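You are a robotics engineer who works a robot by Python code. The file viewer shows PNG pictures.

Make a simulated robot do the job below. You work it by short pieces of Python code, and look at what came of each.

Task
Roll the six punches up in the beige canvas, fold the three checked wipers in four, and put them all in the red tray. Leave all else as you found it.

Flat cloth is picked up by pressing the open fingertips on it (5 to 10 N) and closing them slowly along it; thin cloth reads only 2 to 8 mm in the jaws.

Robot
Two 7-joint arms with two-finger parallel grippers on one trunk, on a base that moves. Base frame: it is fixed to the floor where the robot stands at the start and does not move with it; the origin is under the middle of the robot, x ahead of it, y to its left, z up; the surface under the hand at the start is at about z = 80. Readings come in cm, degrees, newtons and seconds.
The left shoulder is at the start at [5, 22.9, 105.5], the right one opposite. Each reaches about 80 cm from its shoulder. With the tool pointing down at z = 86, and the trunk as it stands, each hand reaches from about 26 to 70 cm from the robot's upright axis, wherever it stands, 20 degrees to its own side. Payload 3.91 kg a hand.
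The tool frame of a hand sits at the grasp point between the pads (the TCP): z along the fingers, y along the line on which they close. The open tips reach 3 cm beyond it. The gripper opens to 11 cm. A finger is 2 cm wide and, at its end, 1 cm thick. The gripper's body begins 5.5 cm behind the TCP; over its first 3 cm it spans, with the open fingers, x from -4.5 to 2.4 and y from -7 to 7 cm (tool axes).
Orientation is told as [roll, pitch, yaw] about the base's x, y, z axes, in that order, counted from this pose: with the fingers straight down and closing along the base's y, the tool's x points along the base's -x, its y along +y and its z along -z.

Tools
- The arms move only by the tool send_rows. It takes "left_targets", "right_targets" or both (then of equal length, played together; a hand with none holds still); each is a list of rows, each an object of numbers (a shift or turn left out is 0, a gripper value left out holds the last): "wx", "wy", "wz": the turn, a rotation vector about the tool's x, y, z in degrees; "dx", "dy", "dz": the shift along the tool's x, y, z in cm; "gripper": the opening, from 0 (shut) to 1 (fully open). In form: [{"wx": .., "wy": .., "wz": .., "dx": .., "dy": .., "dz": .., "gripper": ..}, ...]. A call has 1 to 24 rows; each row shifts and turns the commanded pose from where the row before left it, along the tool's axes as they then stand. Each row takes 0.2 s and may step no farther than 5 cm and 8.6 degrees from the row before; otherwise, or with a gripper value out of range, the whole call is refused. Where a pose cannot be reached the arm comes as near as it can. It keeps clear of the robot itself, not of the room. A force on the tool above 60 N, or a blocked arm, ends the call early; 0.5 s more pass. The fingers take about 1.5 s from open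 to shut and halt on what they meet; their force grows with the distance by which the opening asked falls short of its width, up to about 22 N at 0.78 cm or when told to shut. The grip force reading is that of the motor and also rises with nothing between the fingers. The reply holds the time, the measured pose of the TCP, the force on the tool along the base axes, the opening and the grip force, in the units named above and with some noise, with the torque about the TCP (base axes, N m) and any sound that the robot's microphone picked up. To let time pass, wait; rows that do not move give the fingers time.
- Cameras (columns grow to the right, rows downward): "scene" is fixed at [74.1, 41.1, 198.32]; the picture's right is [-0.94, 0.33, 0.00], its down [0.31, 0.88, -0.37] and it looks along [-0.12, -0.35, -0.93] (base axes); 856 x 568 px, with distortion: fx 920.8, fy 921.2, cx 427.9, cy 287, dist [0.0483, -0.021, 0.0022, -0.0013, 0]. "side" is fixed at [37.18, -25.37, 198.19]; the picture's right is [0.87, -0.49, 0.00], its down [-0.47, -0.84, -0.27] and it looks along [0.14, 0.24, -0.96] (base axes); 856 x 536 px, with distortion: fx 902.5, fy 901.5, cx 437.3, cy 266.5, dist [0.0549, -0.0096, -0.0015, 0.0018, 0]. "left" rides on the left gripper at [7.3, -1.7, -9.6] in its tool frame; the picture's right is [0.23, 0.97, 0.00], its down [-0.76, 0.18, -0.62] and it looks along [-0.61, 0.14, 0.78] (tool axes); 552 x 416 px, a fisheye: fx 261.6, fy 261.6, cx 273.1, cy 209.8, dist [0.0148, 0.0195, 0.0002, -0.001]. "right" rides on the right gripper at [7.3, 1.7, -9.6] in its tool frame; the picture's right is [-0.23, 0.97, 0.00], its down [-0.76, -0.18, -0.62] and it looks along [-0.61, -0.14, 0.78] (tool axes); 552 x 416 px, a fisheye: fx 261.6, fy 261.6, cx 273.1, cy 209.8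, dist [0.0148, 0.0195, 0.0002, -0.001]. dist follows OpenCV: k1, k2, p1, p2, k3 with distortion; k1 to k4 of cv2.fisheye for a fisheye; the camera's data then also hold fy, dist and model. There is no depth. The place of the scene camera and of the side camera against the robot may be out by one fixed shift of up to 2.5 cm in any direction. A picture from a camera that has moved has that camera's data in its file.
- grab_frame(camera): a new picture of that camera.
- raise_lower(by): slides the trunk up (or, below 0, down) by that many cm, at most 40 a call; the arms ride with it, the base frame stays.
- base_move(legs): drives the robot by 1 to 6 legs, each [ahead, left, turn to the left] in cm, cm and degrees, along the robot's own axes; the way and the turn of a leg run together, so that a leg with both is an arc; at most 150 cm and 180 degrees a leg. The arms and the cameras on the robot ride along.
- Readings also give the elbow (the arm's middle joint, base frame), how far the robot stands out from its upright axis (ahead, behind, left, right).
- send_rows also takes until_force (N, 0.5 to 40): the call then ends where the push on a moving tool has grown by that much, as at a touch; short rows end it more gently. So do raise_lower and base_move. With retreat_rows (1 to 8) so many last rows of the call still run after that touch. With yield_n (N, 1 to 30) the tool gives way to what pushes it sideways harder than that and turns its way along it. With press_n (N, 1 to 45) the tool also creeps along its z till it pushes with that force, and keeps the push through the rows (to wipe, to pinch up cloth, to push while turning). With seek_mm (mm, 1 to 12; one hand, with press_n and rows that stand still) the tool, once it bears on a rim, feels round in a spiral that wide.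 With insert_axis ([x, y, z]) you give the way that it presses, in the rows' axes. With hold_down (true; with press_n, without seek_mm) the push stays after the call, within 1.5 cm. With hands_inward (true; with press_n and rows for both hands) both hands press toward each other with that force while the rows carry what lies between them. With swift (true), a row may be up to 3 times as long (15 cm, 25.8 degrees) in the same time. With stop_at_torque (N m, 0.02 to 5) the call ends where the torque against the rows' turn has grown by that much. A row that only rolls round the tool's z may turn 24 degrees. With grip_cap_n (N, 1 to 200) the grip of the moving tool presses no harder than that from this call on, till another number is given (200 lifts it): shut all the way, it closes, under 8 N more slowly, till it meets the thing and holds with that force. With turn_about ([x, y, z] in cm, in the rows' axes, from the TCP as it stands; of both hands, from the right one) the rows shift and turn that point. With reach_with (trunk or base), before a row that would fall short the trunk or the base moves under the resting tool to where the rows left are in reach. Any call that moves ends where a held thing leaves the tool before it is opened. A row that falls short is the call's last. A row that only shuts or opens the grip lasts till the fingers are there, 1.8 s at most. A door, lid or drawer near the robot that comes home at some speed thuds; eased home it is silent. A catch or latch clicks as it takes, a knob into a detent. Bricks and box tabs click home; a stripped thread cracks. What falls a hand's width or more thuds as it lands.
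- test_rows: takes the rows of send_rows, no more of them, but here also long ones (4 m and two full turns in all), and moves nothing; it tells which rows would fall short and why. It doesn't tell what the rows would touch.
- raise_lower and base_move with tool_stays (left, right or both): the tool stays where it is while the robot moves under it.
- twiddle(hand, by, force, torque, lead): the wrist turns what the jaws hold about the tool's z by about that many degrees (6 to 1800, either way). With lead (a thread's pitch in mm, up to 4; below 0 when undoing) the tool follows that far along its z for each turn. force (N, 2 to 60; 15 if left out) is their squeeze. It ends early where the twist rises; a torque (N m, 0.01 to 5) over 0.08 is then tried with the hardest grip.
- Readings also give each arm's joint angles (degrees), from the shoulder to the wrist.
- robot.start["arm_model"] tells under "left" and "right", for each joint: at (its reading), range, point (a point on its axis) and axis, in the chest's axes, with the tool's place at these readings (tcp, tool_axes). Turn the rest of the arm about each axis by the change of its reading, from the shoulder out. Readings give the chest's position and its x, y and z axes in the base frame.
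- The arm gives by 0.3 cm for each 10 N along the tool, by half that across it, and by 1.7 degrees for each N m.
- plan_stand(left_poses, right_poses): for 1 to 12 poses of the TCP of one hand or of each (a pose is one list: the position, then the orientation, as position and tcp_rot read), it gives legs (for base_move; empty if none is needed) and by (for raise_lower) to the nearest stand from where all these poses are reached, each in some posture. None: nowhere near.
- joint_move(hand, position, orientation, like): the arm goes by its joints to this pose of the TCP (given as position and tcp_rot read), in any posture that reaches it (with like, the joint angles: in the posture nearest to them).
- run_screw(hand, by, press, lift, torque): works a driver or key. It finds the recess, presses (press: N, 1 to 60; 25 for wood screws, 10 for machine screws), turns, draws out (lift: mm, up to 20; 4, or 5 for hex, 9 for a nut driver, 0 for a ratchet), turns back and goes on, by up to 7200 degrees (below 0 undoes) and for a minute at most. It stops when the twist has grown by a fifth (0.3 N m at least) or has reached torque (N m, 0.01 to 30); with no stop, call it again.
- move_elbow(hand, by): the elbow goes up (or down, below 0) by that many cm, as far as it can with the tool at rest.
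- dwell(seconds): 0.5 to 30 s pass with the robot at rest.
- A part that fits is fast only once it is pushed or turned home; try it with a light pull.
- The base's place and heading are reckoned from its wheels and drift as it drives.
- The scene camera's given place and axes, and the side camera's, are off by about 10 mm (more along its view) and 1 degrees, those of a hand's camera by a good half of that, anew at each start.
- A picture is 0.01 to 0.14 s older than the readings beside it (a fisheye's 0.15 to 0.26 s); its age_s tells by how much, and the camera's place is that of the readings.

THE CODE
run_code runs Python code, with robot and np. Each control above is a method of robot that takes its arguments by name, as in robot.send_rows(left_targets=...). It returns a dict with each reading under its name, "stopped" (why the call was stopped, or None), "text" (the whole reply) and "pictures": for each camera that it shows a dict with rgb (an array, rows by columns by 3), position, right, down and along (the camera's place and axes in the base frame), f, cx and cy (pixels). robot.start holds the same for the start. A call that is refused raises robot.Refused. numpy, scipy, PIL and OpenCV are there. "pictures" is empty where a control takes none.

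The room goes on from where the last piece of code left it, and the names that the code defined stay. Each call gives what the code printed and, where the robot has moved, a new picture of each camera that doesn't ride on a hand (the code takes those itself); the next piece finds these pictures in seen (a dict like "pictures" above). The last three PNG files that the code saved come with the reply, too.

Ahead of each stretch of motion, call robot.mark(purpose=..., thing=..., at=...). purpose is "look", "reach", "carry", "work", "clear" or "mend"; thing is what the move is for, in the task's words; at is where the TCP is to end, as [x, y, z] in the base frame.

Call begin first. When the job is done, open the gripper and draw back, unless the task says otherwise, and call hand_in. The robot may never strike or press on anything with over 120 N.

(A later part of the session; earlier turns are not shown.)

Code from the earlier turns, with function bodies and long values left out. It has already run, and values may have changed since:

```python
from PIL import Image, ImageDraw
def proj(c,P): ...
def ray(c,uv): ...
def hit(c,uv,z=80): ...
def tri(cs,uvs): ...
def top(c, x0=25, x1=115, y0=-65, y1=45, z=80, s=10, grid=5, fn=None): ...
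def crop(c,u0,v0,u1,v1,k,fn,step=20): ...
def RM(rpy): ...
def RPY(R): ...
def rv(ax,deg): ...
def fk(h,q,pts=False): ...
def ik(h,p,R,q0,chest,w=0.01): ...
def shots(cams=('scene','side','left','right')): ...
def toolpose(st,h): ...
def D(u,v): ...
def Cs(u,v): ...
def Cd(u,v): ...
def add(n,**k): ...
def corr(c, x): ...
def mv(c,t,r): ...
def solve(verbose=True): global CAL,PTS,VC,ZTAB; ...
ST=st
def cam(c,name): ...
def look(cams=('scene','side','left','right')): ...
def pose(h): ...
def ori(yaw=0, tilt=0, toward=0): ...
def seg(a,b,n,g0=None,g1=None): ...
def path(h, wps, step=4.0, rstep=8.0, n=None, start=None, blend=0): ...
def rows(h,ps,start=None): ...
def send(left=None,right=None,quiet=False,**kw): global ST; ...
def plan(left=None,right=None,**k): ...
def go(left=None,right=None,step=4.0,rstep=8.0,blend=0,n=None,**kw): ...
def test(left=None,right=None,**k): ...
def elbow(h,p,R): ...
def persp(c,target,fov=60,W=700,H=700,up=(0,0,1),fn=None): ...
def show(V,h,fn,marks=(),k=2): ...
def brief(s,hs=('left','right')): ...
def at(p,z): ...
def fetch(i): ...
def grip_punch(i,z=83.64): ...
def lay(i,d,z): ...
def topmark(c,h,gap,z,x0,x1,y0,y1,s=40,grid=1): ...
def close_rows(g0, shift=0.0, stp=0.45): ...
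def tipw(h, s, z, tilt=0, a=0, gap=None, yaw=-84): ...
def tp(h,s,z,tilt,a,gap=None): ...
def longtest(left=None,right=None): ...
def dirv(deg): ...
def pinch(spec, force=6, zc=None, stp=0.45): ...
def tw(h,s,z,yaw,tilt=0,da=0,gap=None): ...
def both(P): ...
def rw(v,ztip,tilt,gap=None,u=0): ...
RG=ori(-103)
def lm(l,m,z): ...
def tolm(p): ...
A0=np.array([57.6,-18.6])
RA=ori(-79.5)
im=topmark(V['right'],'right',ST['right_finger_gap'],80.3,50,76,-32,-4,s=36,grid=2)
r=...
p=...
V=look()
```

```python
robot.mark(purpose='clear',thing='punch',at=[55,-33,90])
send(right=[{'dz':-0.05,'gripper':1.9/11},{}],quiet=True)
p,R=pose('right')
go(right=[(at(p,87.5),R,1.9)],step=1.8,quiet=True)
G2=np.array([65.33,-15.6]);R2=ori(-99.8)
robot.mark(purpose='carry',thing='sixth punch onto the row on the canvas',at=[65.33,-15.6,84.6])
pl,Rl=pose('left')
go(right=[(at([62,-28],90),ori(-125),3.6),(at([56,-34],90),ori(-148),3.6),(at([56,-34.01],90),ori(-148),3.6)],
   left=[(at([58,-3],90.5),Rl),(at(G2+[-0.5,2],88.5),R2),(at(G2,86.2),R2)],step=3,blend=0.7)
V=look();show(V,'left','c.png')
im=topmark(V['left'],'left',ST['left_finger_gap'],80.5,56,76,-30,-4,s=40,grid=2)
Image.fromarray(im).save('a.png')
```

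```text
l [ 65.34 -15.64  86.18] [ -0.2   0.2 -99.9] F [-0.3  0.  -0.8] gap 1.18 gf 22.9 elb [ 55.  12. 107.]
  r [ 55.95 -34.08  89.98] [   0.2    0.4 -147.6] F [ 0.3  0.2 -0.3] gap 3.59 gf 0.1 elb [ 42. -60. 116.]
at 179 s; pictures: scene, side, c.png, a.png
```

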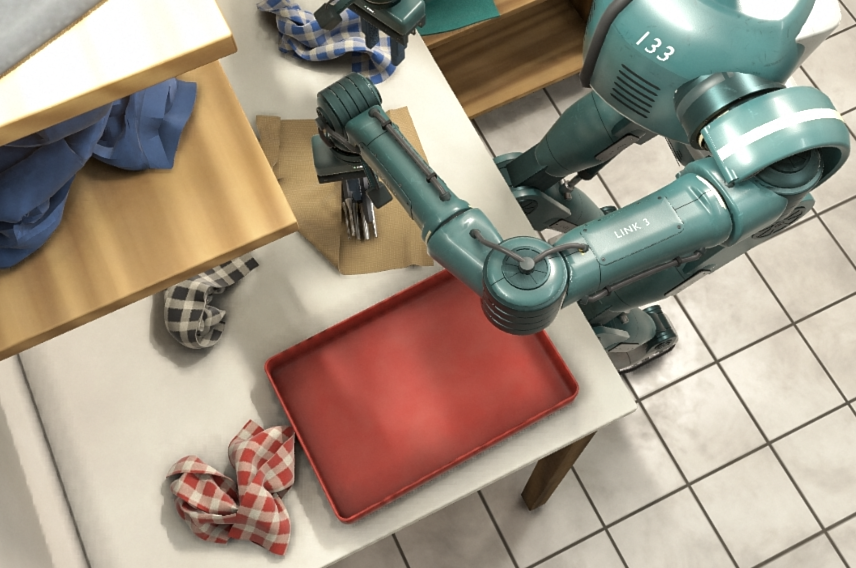

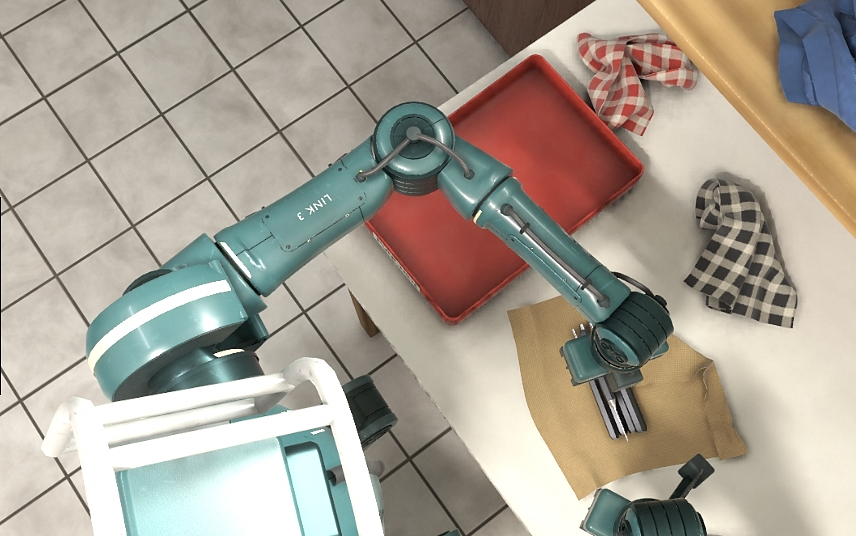

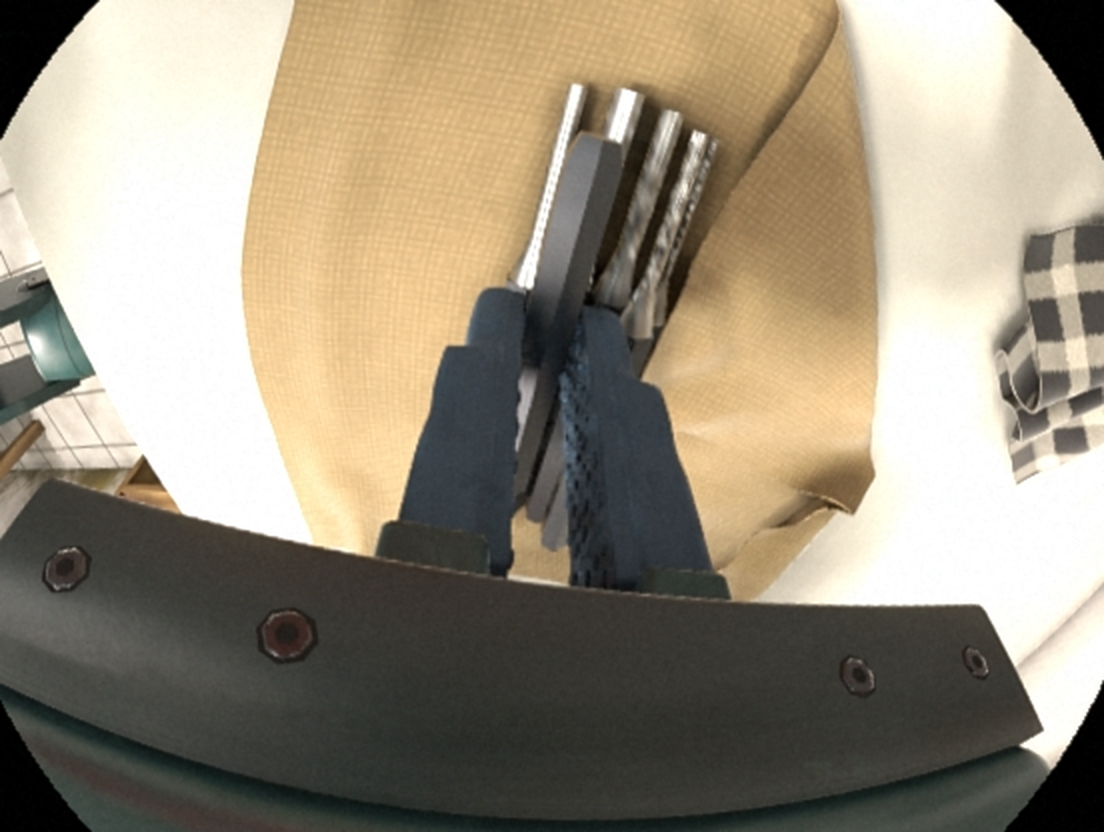

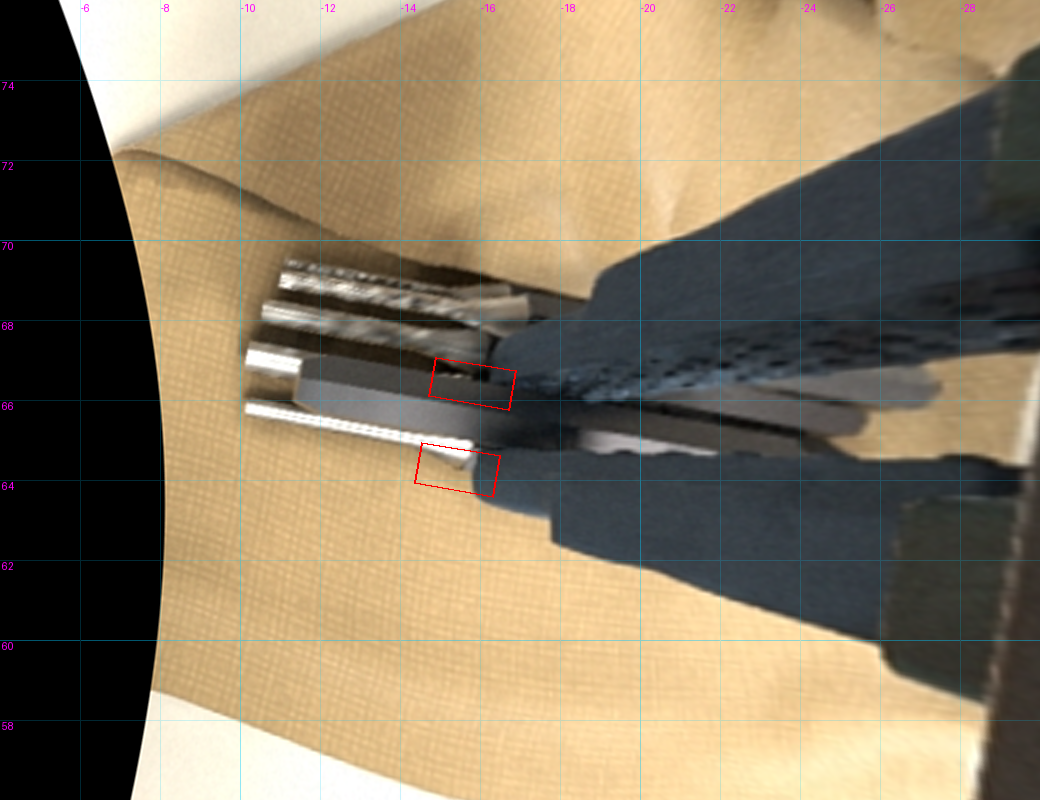

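```python
go(left=[(at([65.36,-15.6],85.2),R2)],step=0.6,until_force=2.5,quiet=True)
go(left=[(at([65.36,-15.6],84.3),R2)],step=0.25,until_force=1.8)
robot.mark(purpose='clear',thing='punch',at=[61,-7,87.5])
send(left=[{'dz':-0.05,'dy':-0.05,'gripper':1.65/11},{},{}])
V=look();show(V,'left','c.png')
```

```text
l [ 65.3  -15.6   84.45] [  0.3   0.1 -99.4] F [-0.2  0.   0.6] gap 1.18 gf 22.2 elb [ 55.  12. 106.]
  ! stopped in row 4 (left hand): the force on the tool changed by as much as was asked; the commanded pose now lies on the row's line, as far along as the tool got ["stopped in row 4 (left hand): the force on the tool changed by as much as was asked; the commanded pose now lies on the row's line, as far along as the tool got"]
  l [ 65.32 -15.6   84.45] [ -0.2   0.2 -99.4] F [-0.1  0.  -0.2] gap 1.66 gf 0.0 elb [ 55.  12. 106.]
at 182 s; pictures: scene, side, c.png
```

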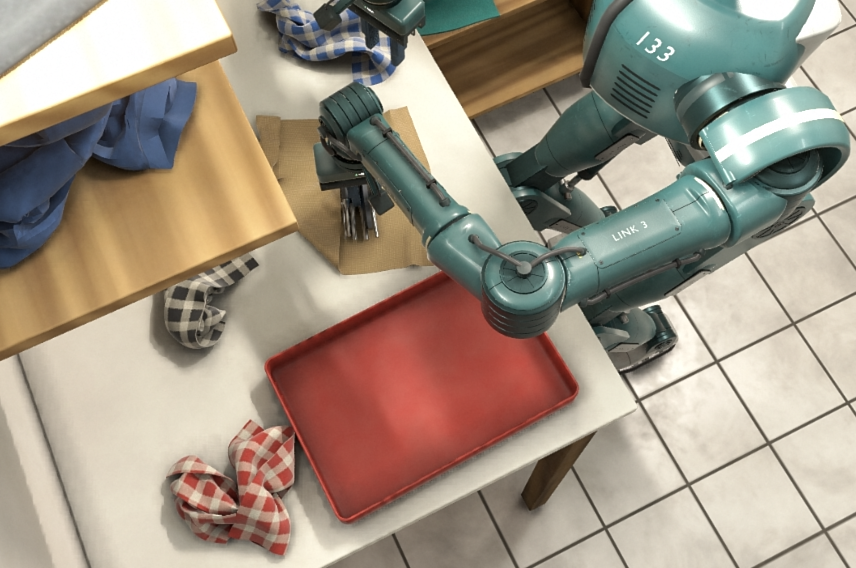

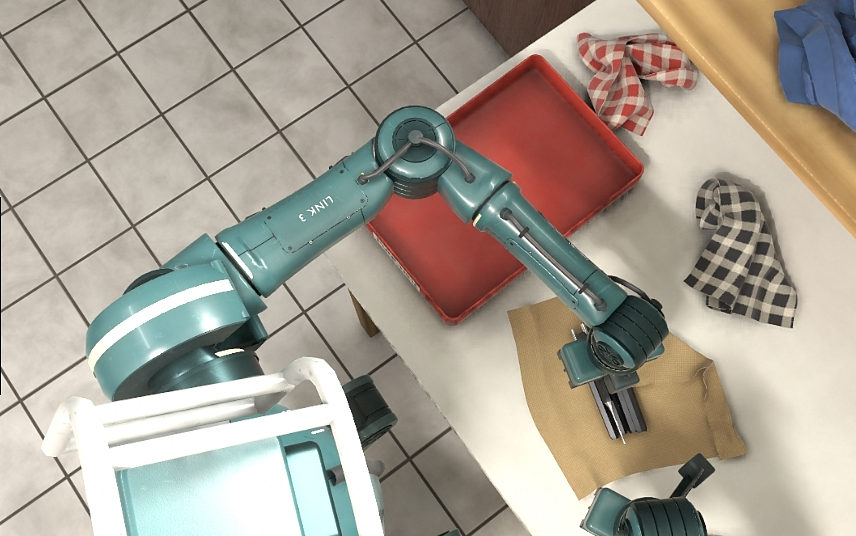

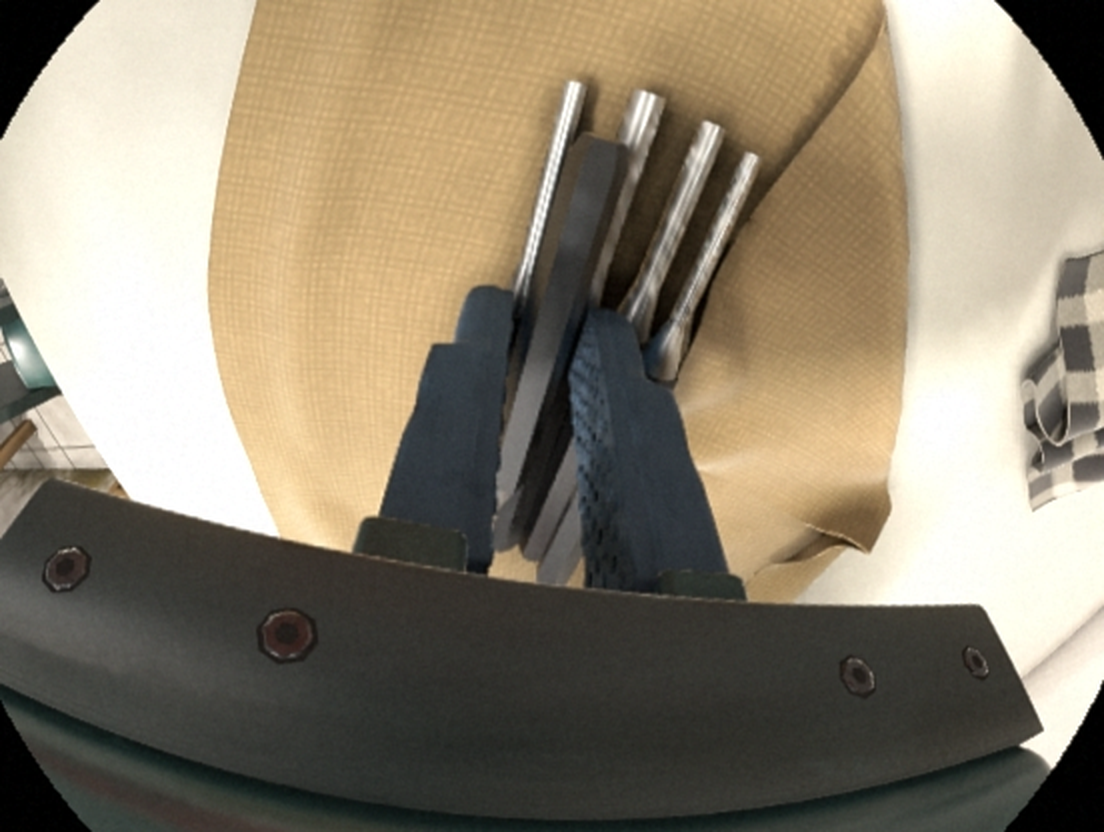

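```python
a=top(V['side'],50,82,-38,2,z=79.7,s=26,grid=2);Image.fromarray(a).save('a.png')
show(V,'right','b.png')
a=top(V['right'],50,82,-38,2,z=79.7,s=26,grid=2);Image.fromarray(a).save('c.png')
```

```text
at 182 s; pictures: a.png, b.png, c.png
```

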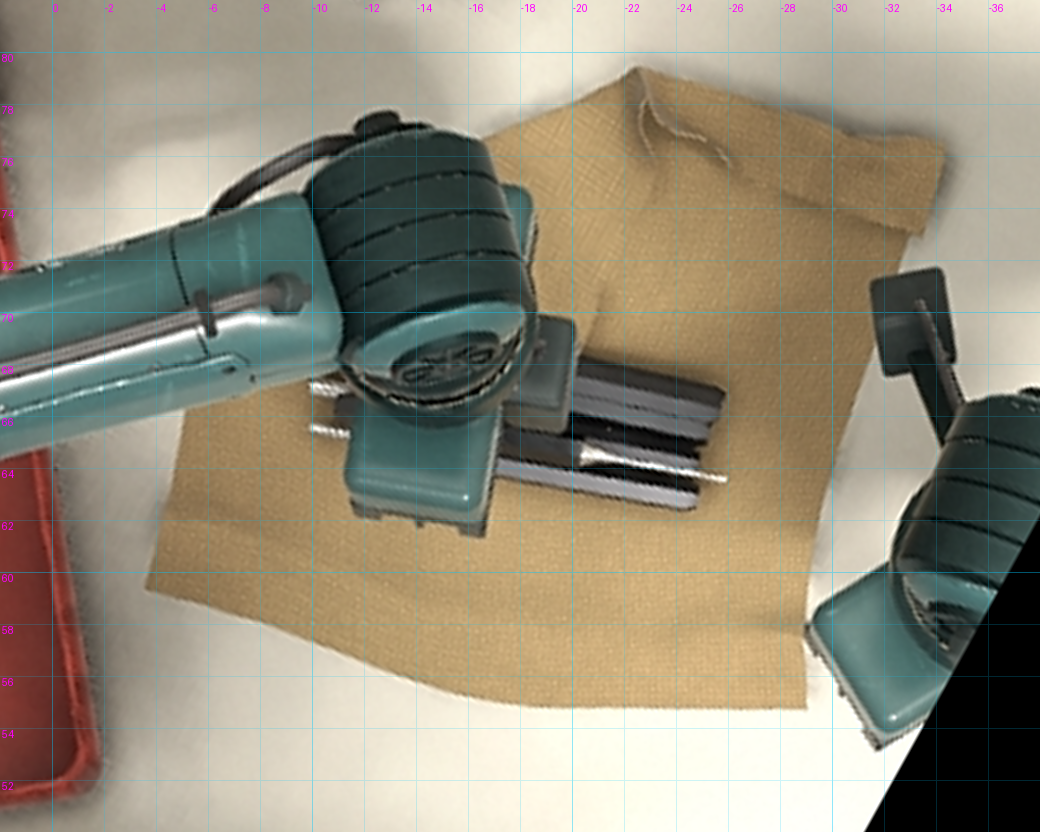

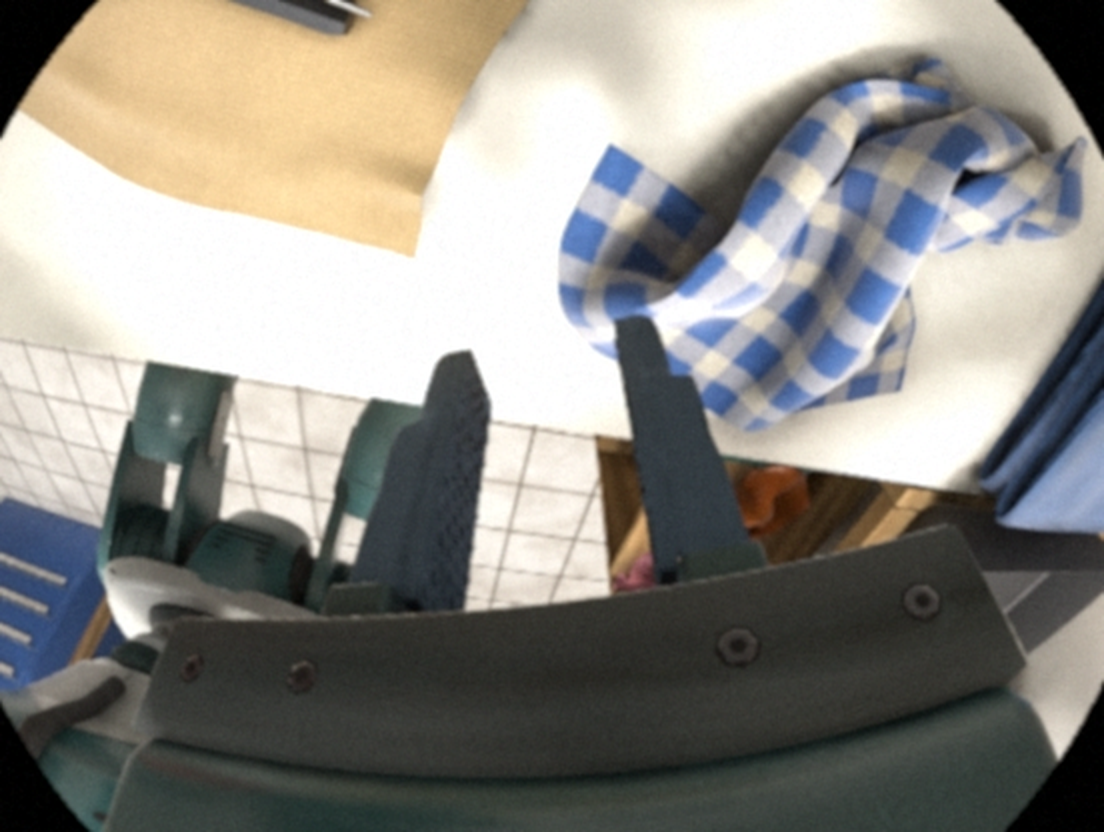

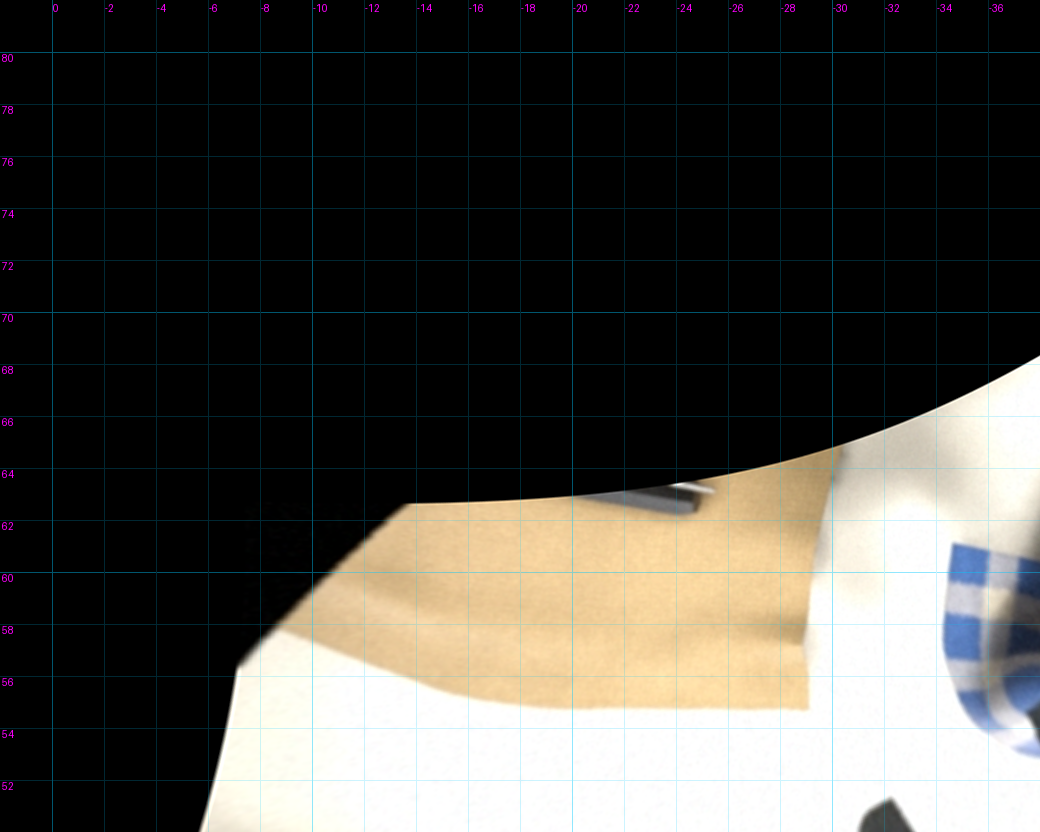

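```python
PL=np.array([61.3,-6.45]);PR=np.array([57.25,-26.75]);RL=ori(-59);RR=ori(-136.5)
robot.mark(purpose='reach',thing='near corners of the canvas',at=[61.3,-6.45,83.35])
p,R=pose('left');q,Q=pose('right')
go(left=[(at(p,87.3),R,1.65)],step=1.6,quiet=True)
go(left=[(at([63.3,-10.5],88),ori(-80),3.6),(at(PL,85.0),RL,3.6)],right=[(at([56.5,-30],88),ori(-142),3.6),(at(PR,84.7),RR,3.6)],step=2.5,blend=0.6)
V=look()
a=topmark(V['left'],'left',3.6,79.7,54,70,-16,2,s=36,grid=2)
b=topmark(V['right'],'right',3.6,79.7,50,66,-34,-16,s=36,grid=2)
Image.fromarray(np.hstack([a,b])).save('a.png')
```

```text
l [61.24 -6.37 85.01] [  0.3  -0.4 -59. ] F [0.2 0.  0. ] gap 3.59 gf 0.0 elb [ 52.  22. 106.]
  r [ 57.21 -26.74  84.66] [   0.     0.1 -136.5] F [ 0.  -0.1  0.1] gap 3.59 gf 0.1 elb [ 49. -54. 114.]
at 184 s; pictures: scene, side, a.png
```

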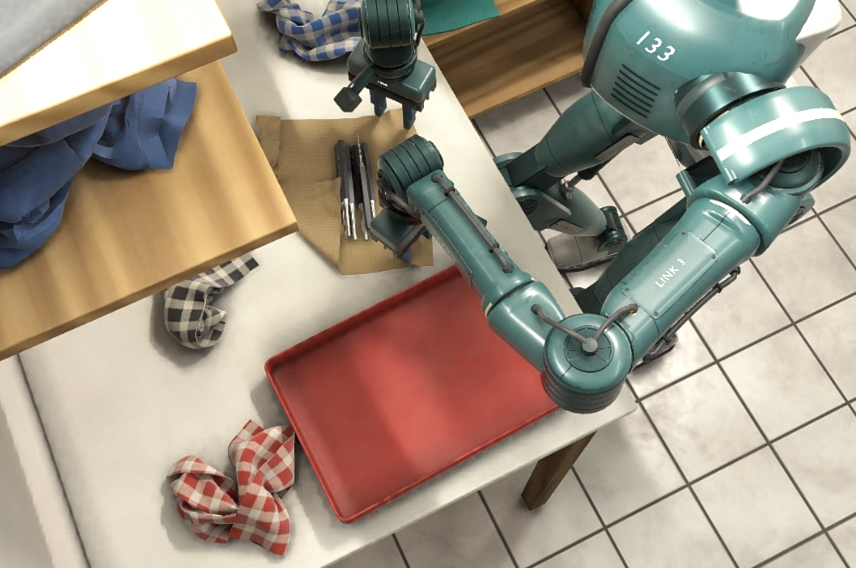

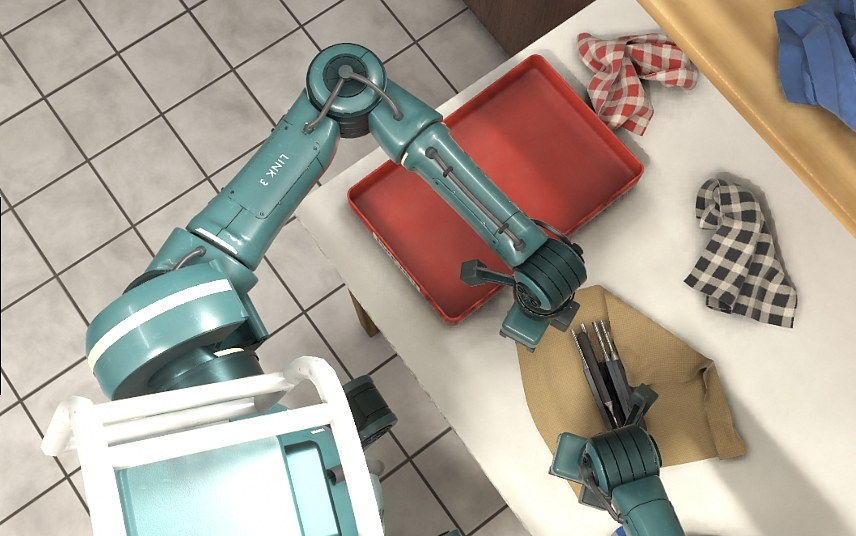

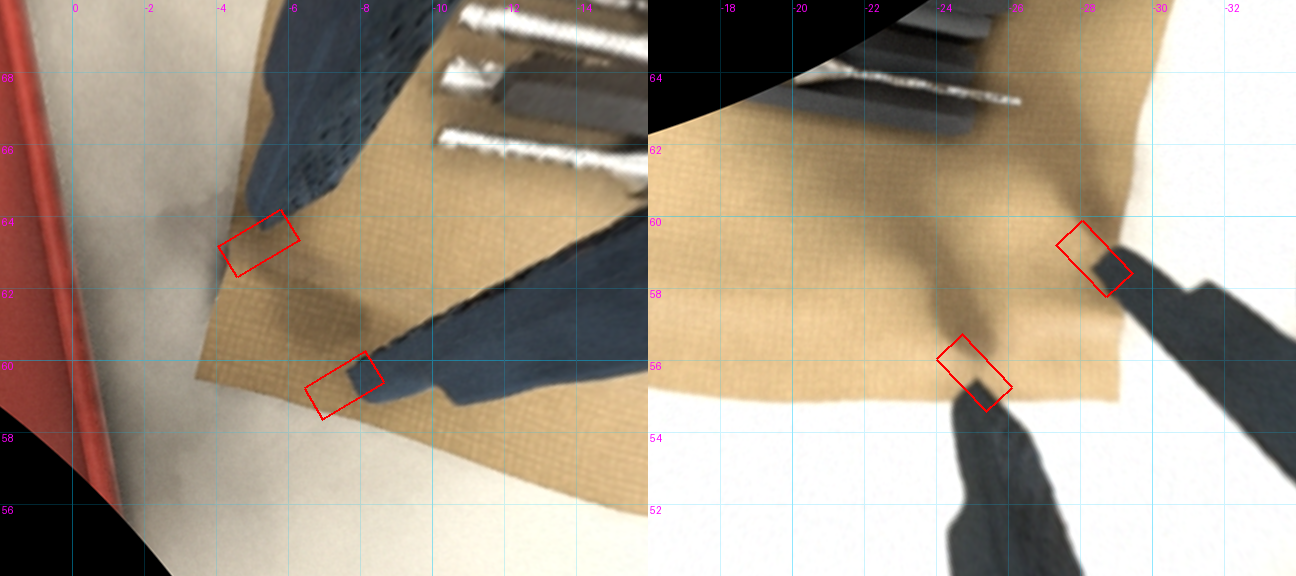

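```python
a80=dirv(80)
pinch({'left':(PL+[0.05,-0.05],RL,3.6,-1.0*a80),'right':(PR+[0.05,0.05],RR,3.6,1.0*a80)},force=6.5)
V=look();show(V,'left','a.png');show(V,'right','b.png')
```

```text
l [61.38 -6.51 83.33] [  0.1   0.  -59.1] F [-1.   0.5  6. ] gap 3.55 gf 0.0 elb [ 52.  22. 105.]
  r [ 57.34 -26.68  82.94] [   0.     0.2 -136.5] F [ 0.5 -0.3  3. ] gap 3.55 gf 0.0 elb [ 49. -53. 114.]
  l [61.26 -7.48 83.29] [  0.   0. -59.] F [0.2 1.6 6.5] gap 0.18 gf 22.3 elb [ 52.  21. 105.]
  r [ 57.49 -25.79  82.92] [   0.     0.1 -136.4] F [-0.6 -1.2  6.8] gap 0.18 gf 22.1 elb [ 50. -53. 114.]
at 188 s; pictures: scene, side, a.png, b.png
```

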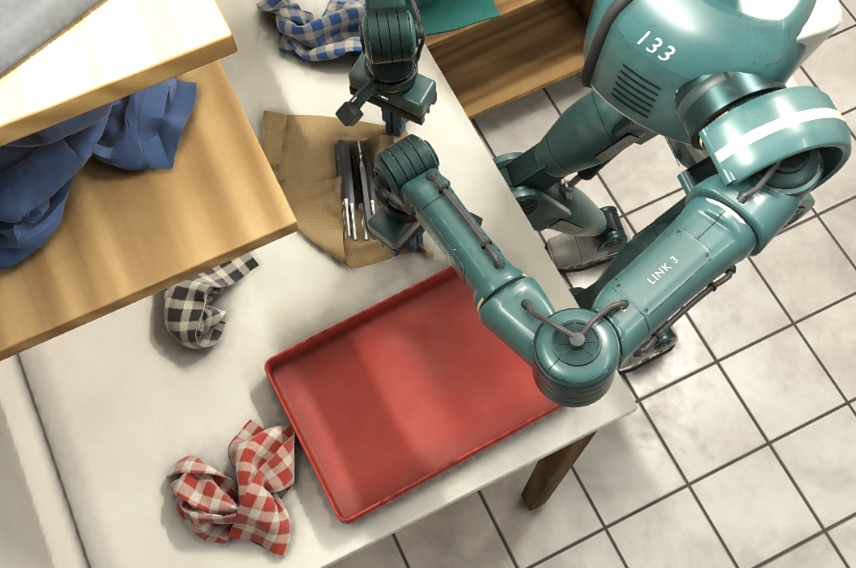

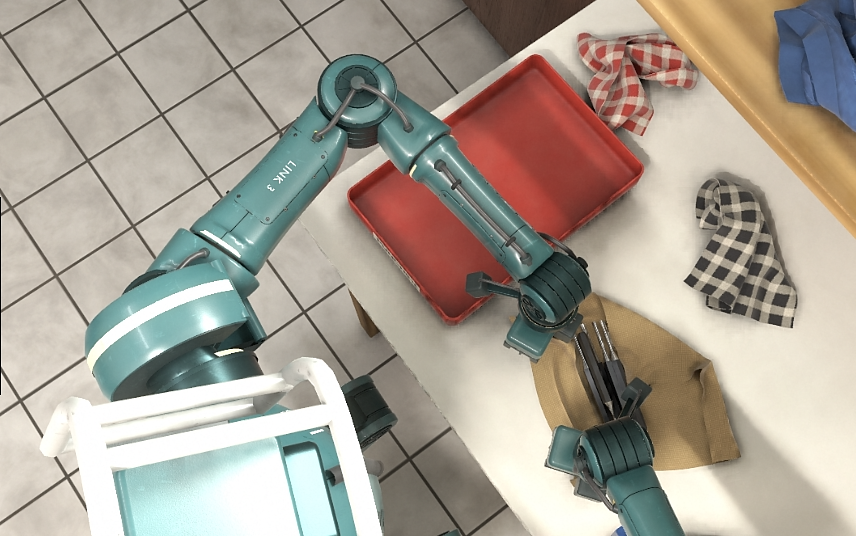

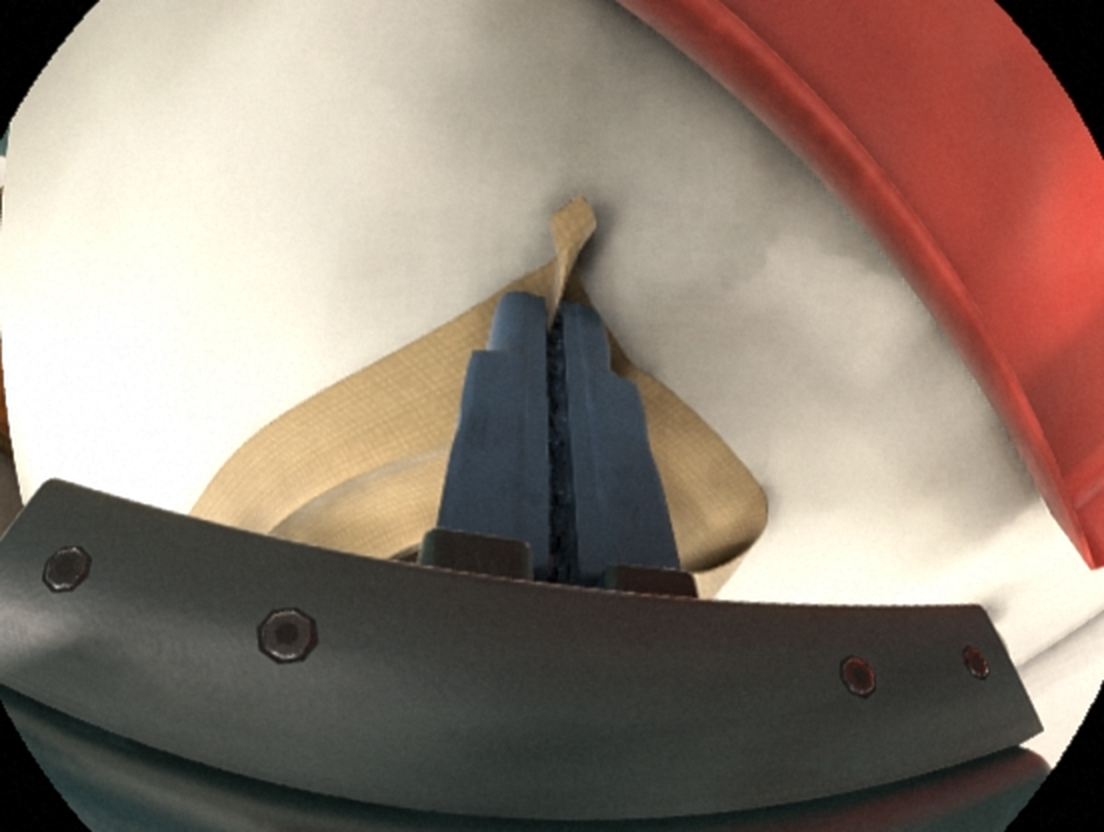

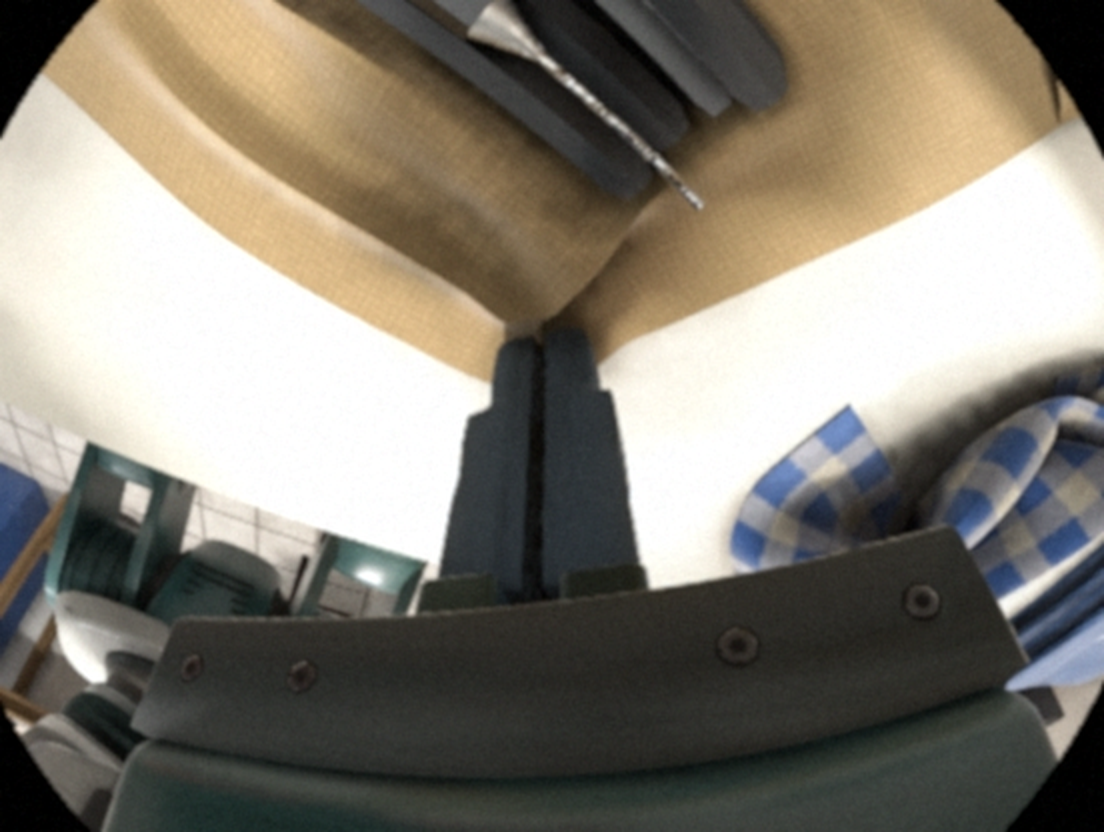

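```python
robot.mark(purpose='work',thing='canvas with the punches, drawn nearer',at=[52.0,-8.1,83.9])
p,R=pose('left');q,Q=pose('right')
go(left=[(at(p,84.05),R),(at([52.0,-8.1],84.05),ori(-50))],right=[(at(q,83.65),Q),(at([52.0,-26.6],83.65),ori(-127))],step=0.9)
V=look();show(V,'right','b.png')
a=top(V['side'],44,84,-38,2,z=79.9,s=22,grid=2);b=top(V['scene'],44,84,-38,2,z=79.9,s=22,grid=2)
Image.fromarray(a).save('a.png');Image.fromarray(b).save('c.png')
```

```text
l [51.99 -8.12 83.82] [ -0.1   0.3 -50.3] F [ 1.  -0.6 -0.2] gap 0.18 gf 21.5 elb [ 52.  22. 105.]
  r [ 52.03 -26.53  83.41] [   0.    -0.4 -127.2] F [0.9 0.5 0. ] gap 0.18 gf 22.0 elb [ 49. -54. 114.]
at 191 s; pictures: scene, side, b.png, a.png, c.png
```

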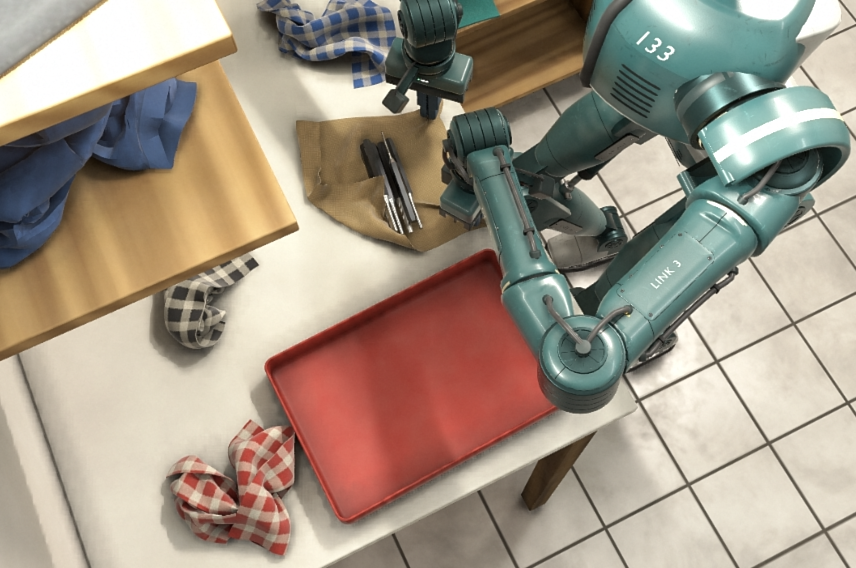

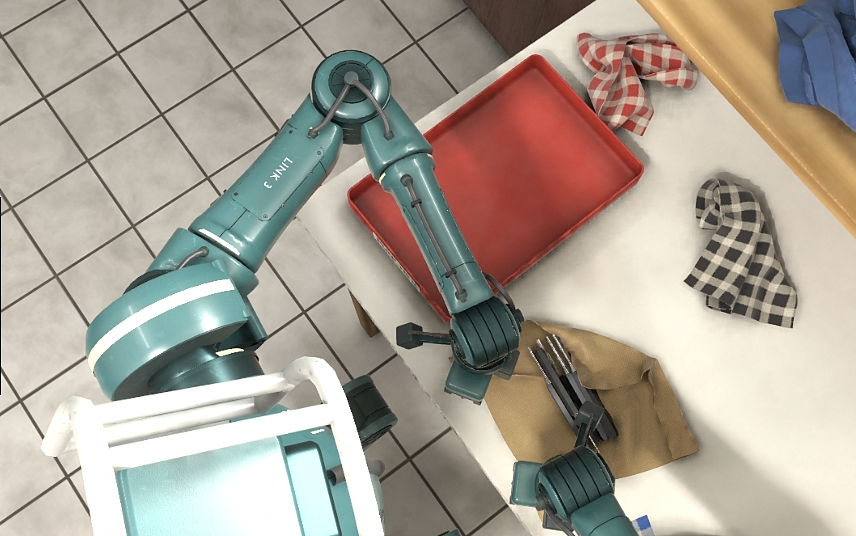

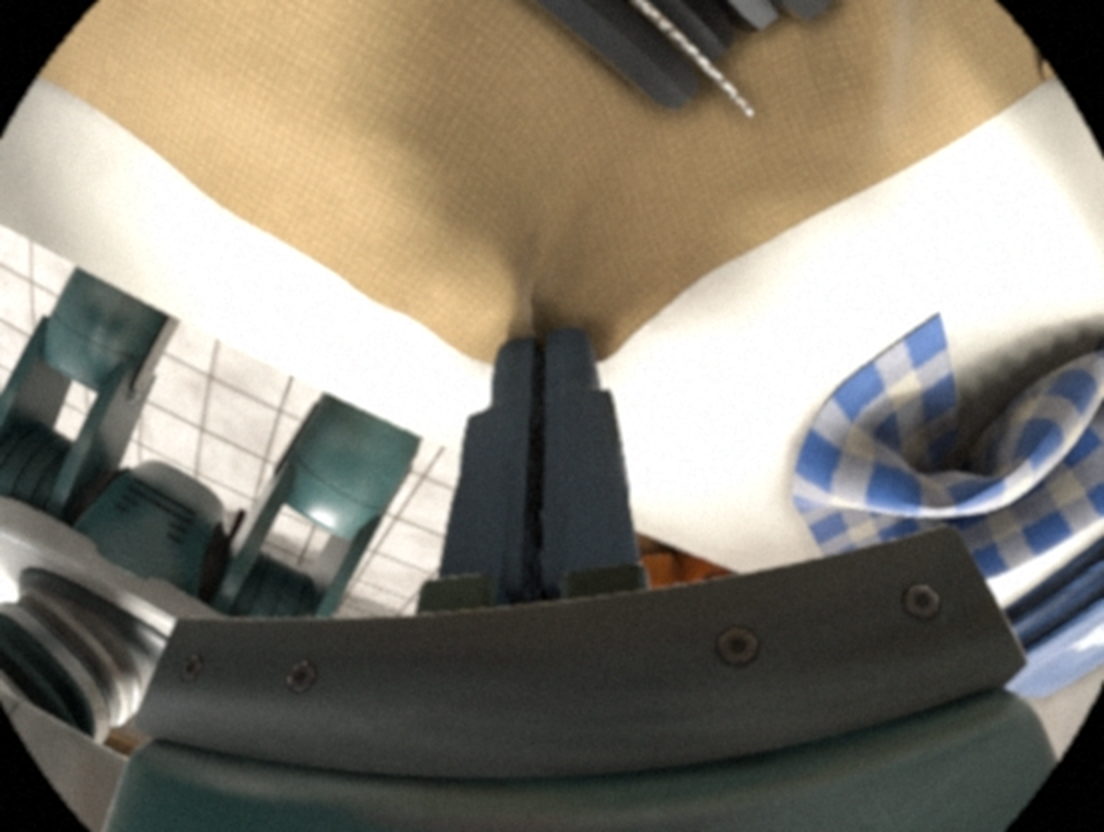

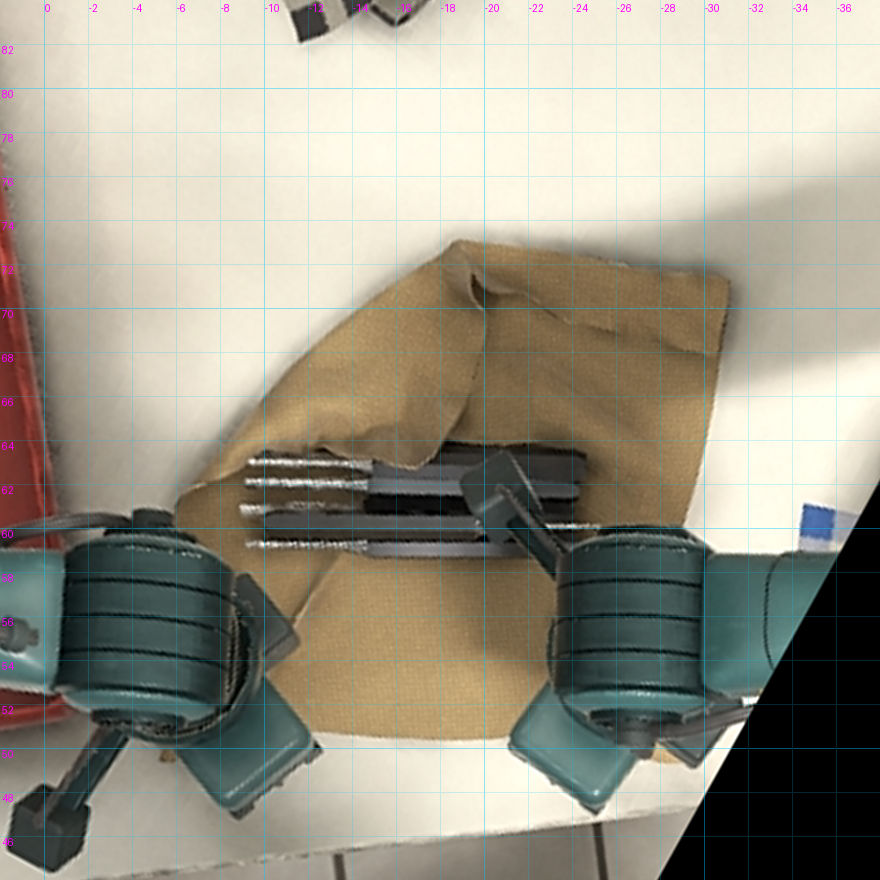

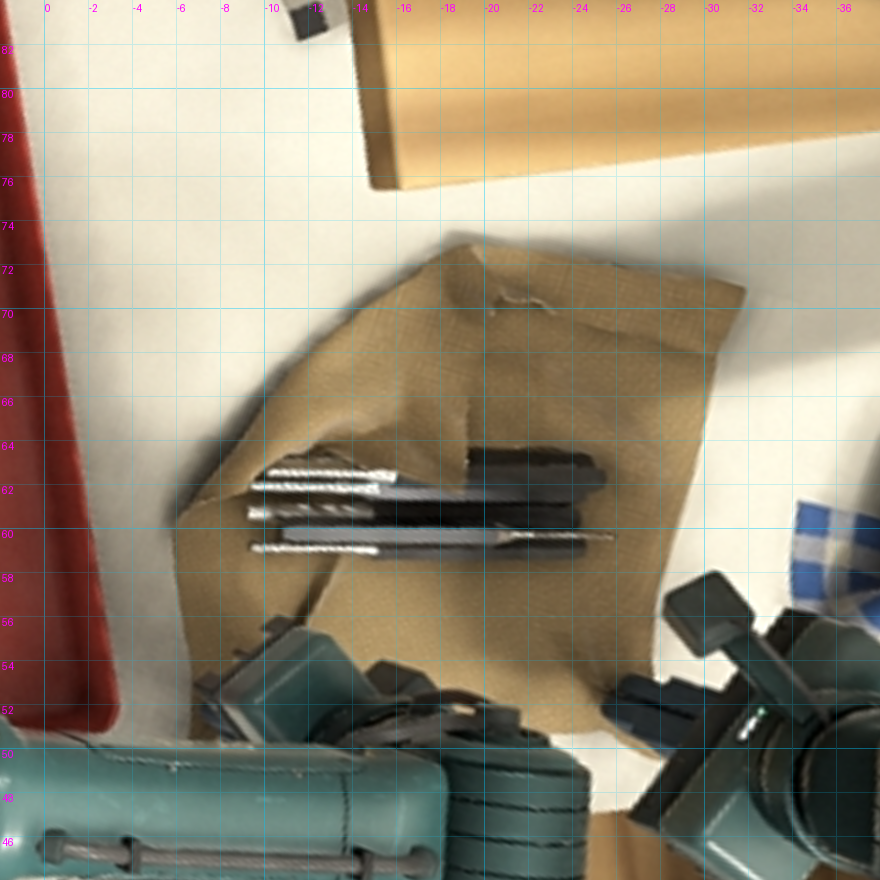

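```python
xB=59.6
arc=[(-6.6,2.2,0.08),(-5.2,4.0,0.22),(-2.6,5.7,0.42),(0.5,6.0,0.62),(3.0,5.2,0.82),(4.5,3.8,0.95),(4.9,2.5,1.0)]
WL=[(np.array([xB+0.05+a,-8.1-0.3*min(1,3*s),83.3+h]),ori(-50-65*s)) for a,h,s in arc]
WR=[(np.array([xB-0.1+a,-26.55+0.25*min(1,3*s),82.9+h]),ori(-127+65*s)) for a,h,s in arc]
robot.mark(purpose='work',thing='near flap of the canvas over the punches',at=list(WL[-1][0]))
go(left=WL,right=WR,step=1.2,rstep=5,blend=0.4)
V=look();show(V,'right','b.png');show(V,'left','c.png')
a=top(V['side'],48,80,-36,0,z=81,s=20,grid=2);b=top(V['scene'],48,80,-36,0,z=81,s=20,grid=2)
Image.fromarray(np.hstack([a,b])).save('a.png')
```

```text
l [64.56 -8.47 85.79] [   0.    -0.4 -114.7] F [-0.3 -2.  -0.2] gap 0.18 gf 21.8 elb [ 53.  19. 106.]
  r [ 64.35 -26.2   85.35] [  0.4   0.1 -61.8] F [-0.1  1.6  0. ] gap 0.18 gf 21.5 elb [ 51. -52. 112.]
at 195 s; pictures: scene, side, b.png, c.png, a.png
```

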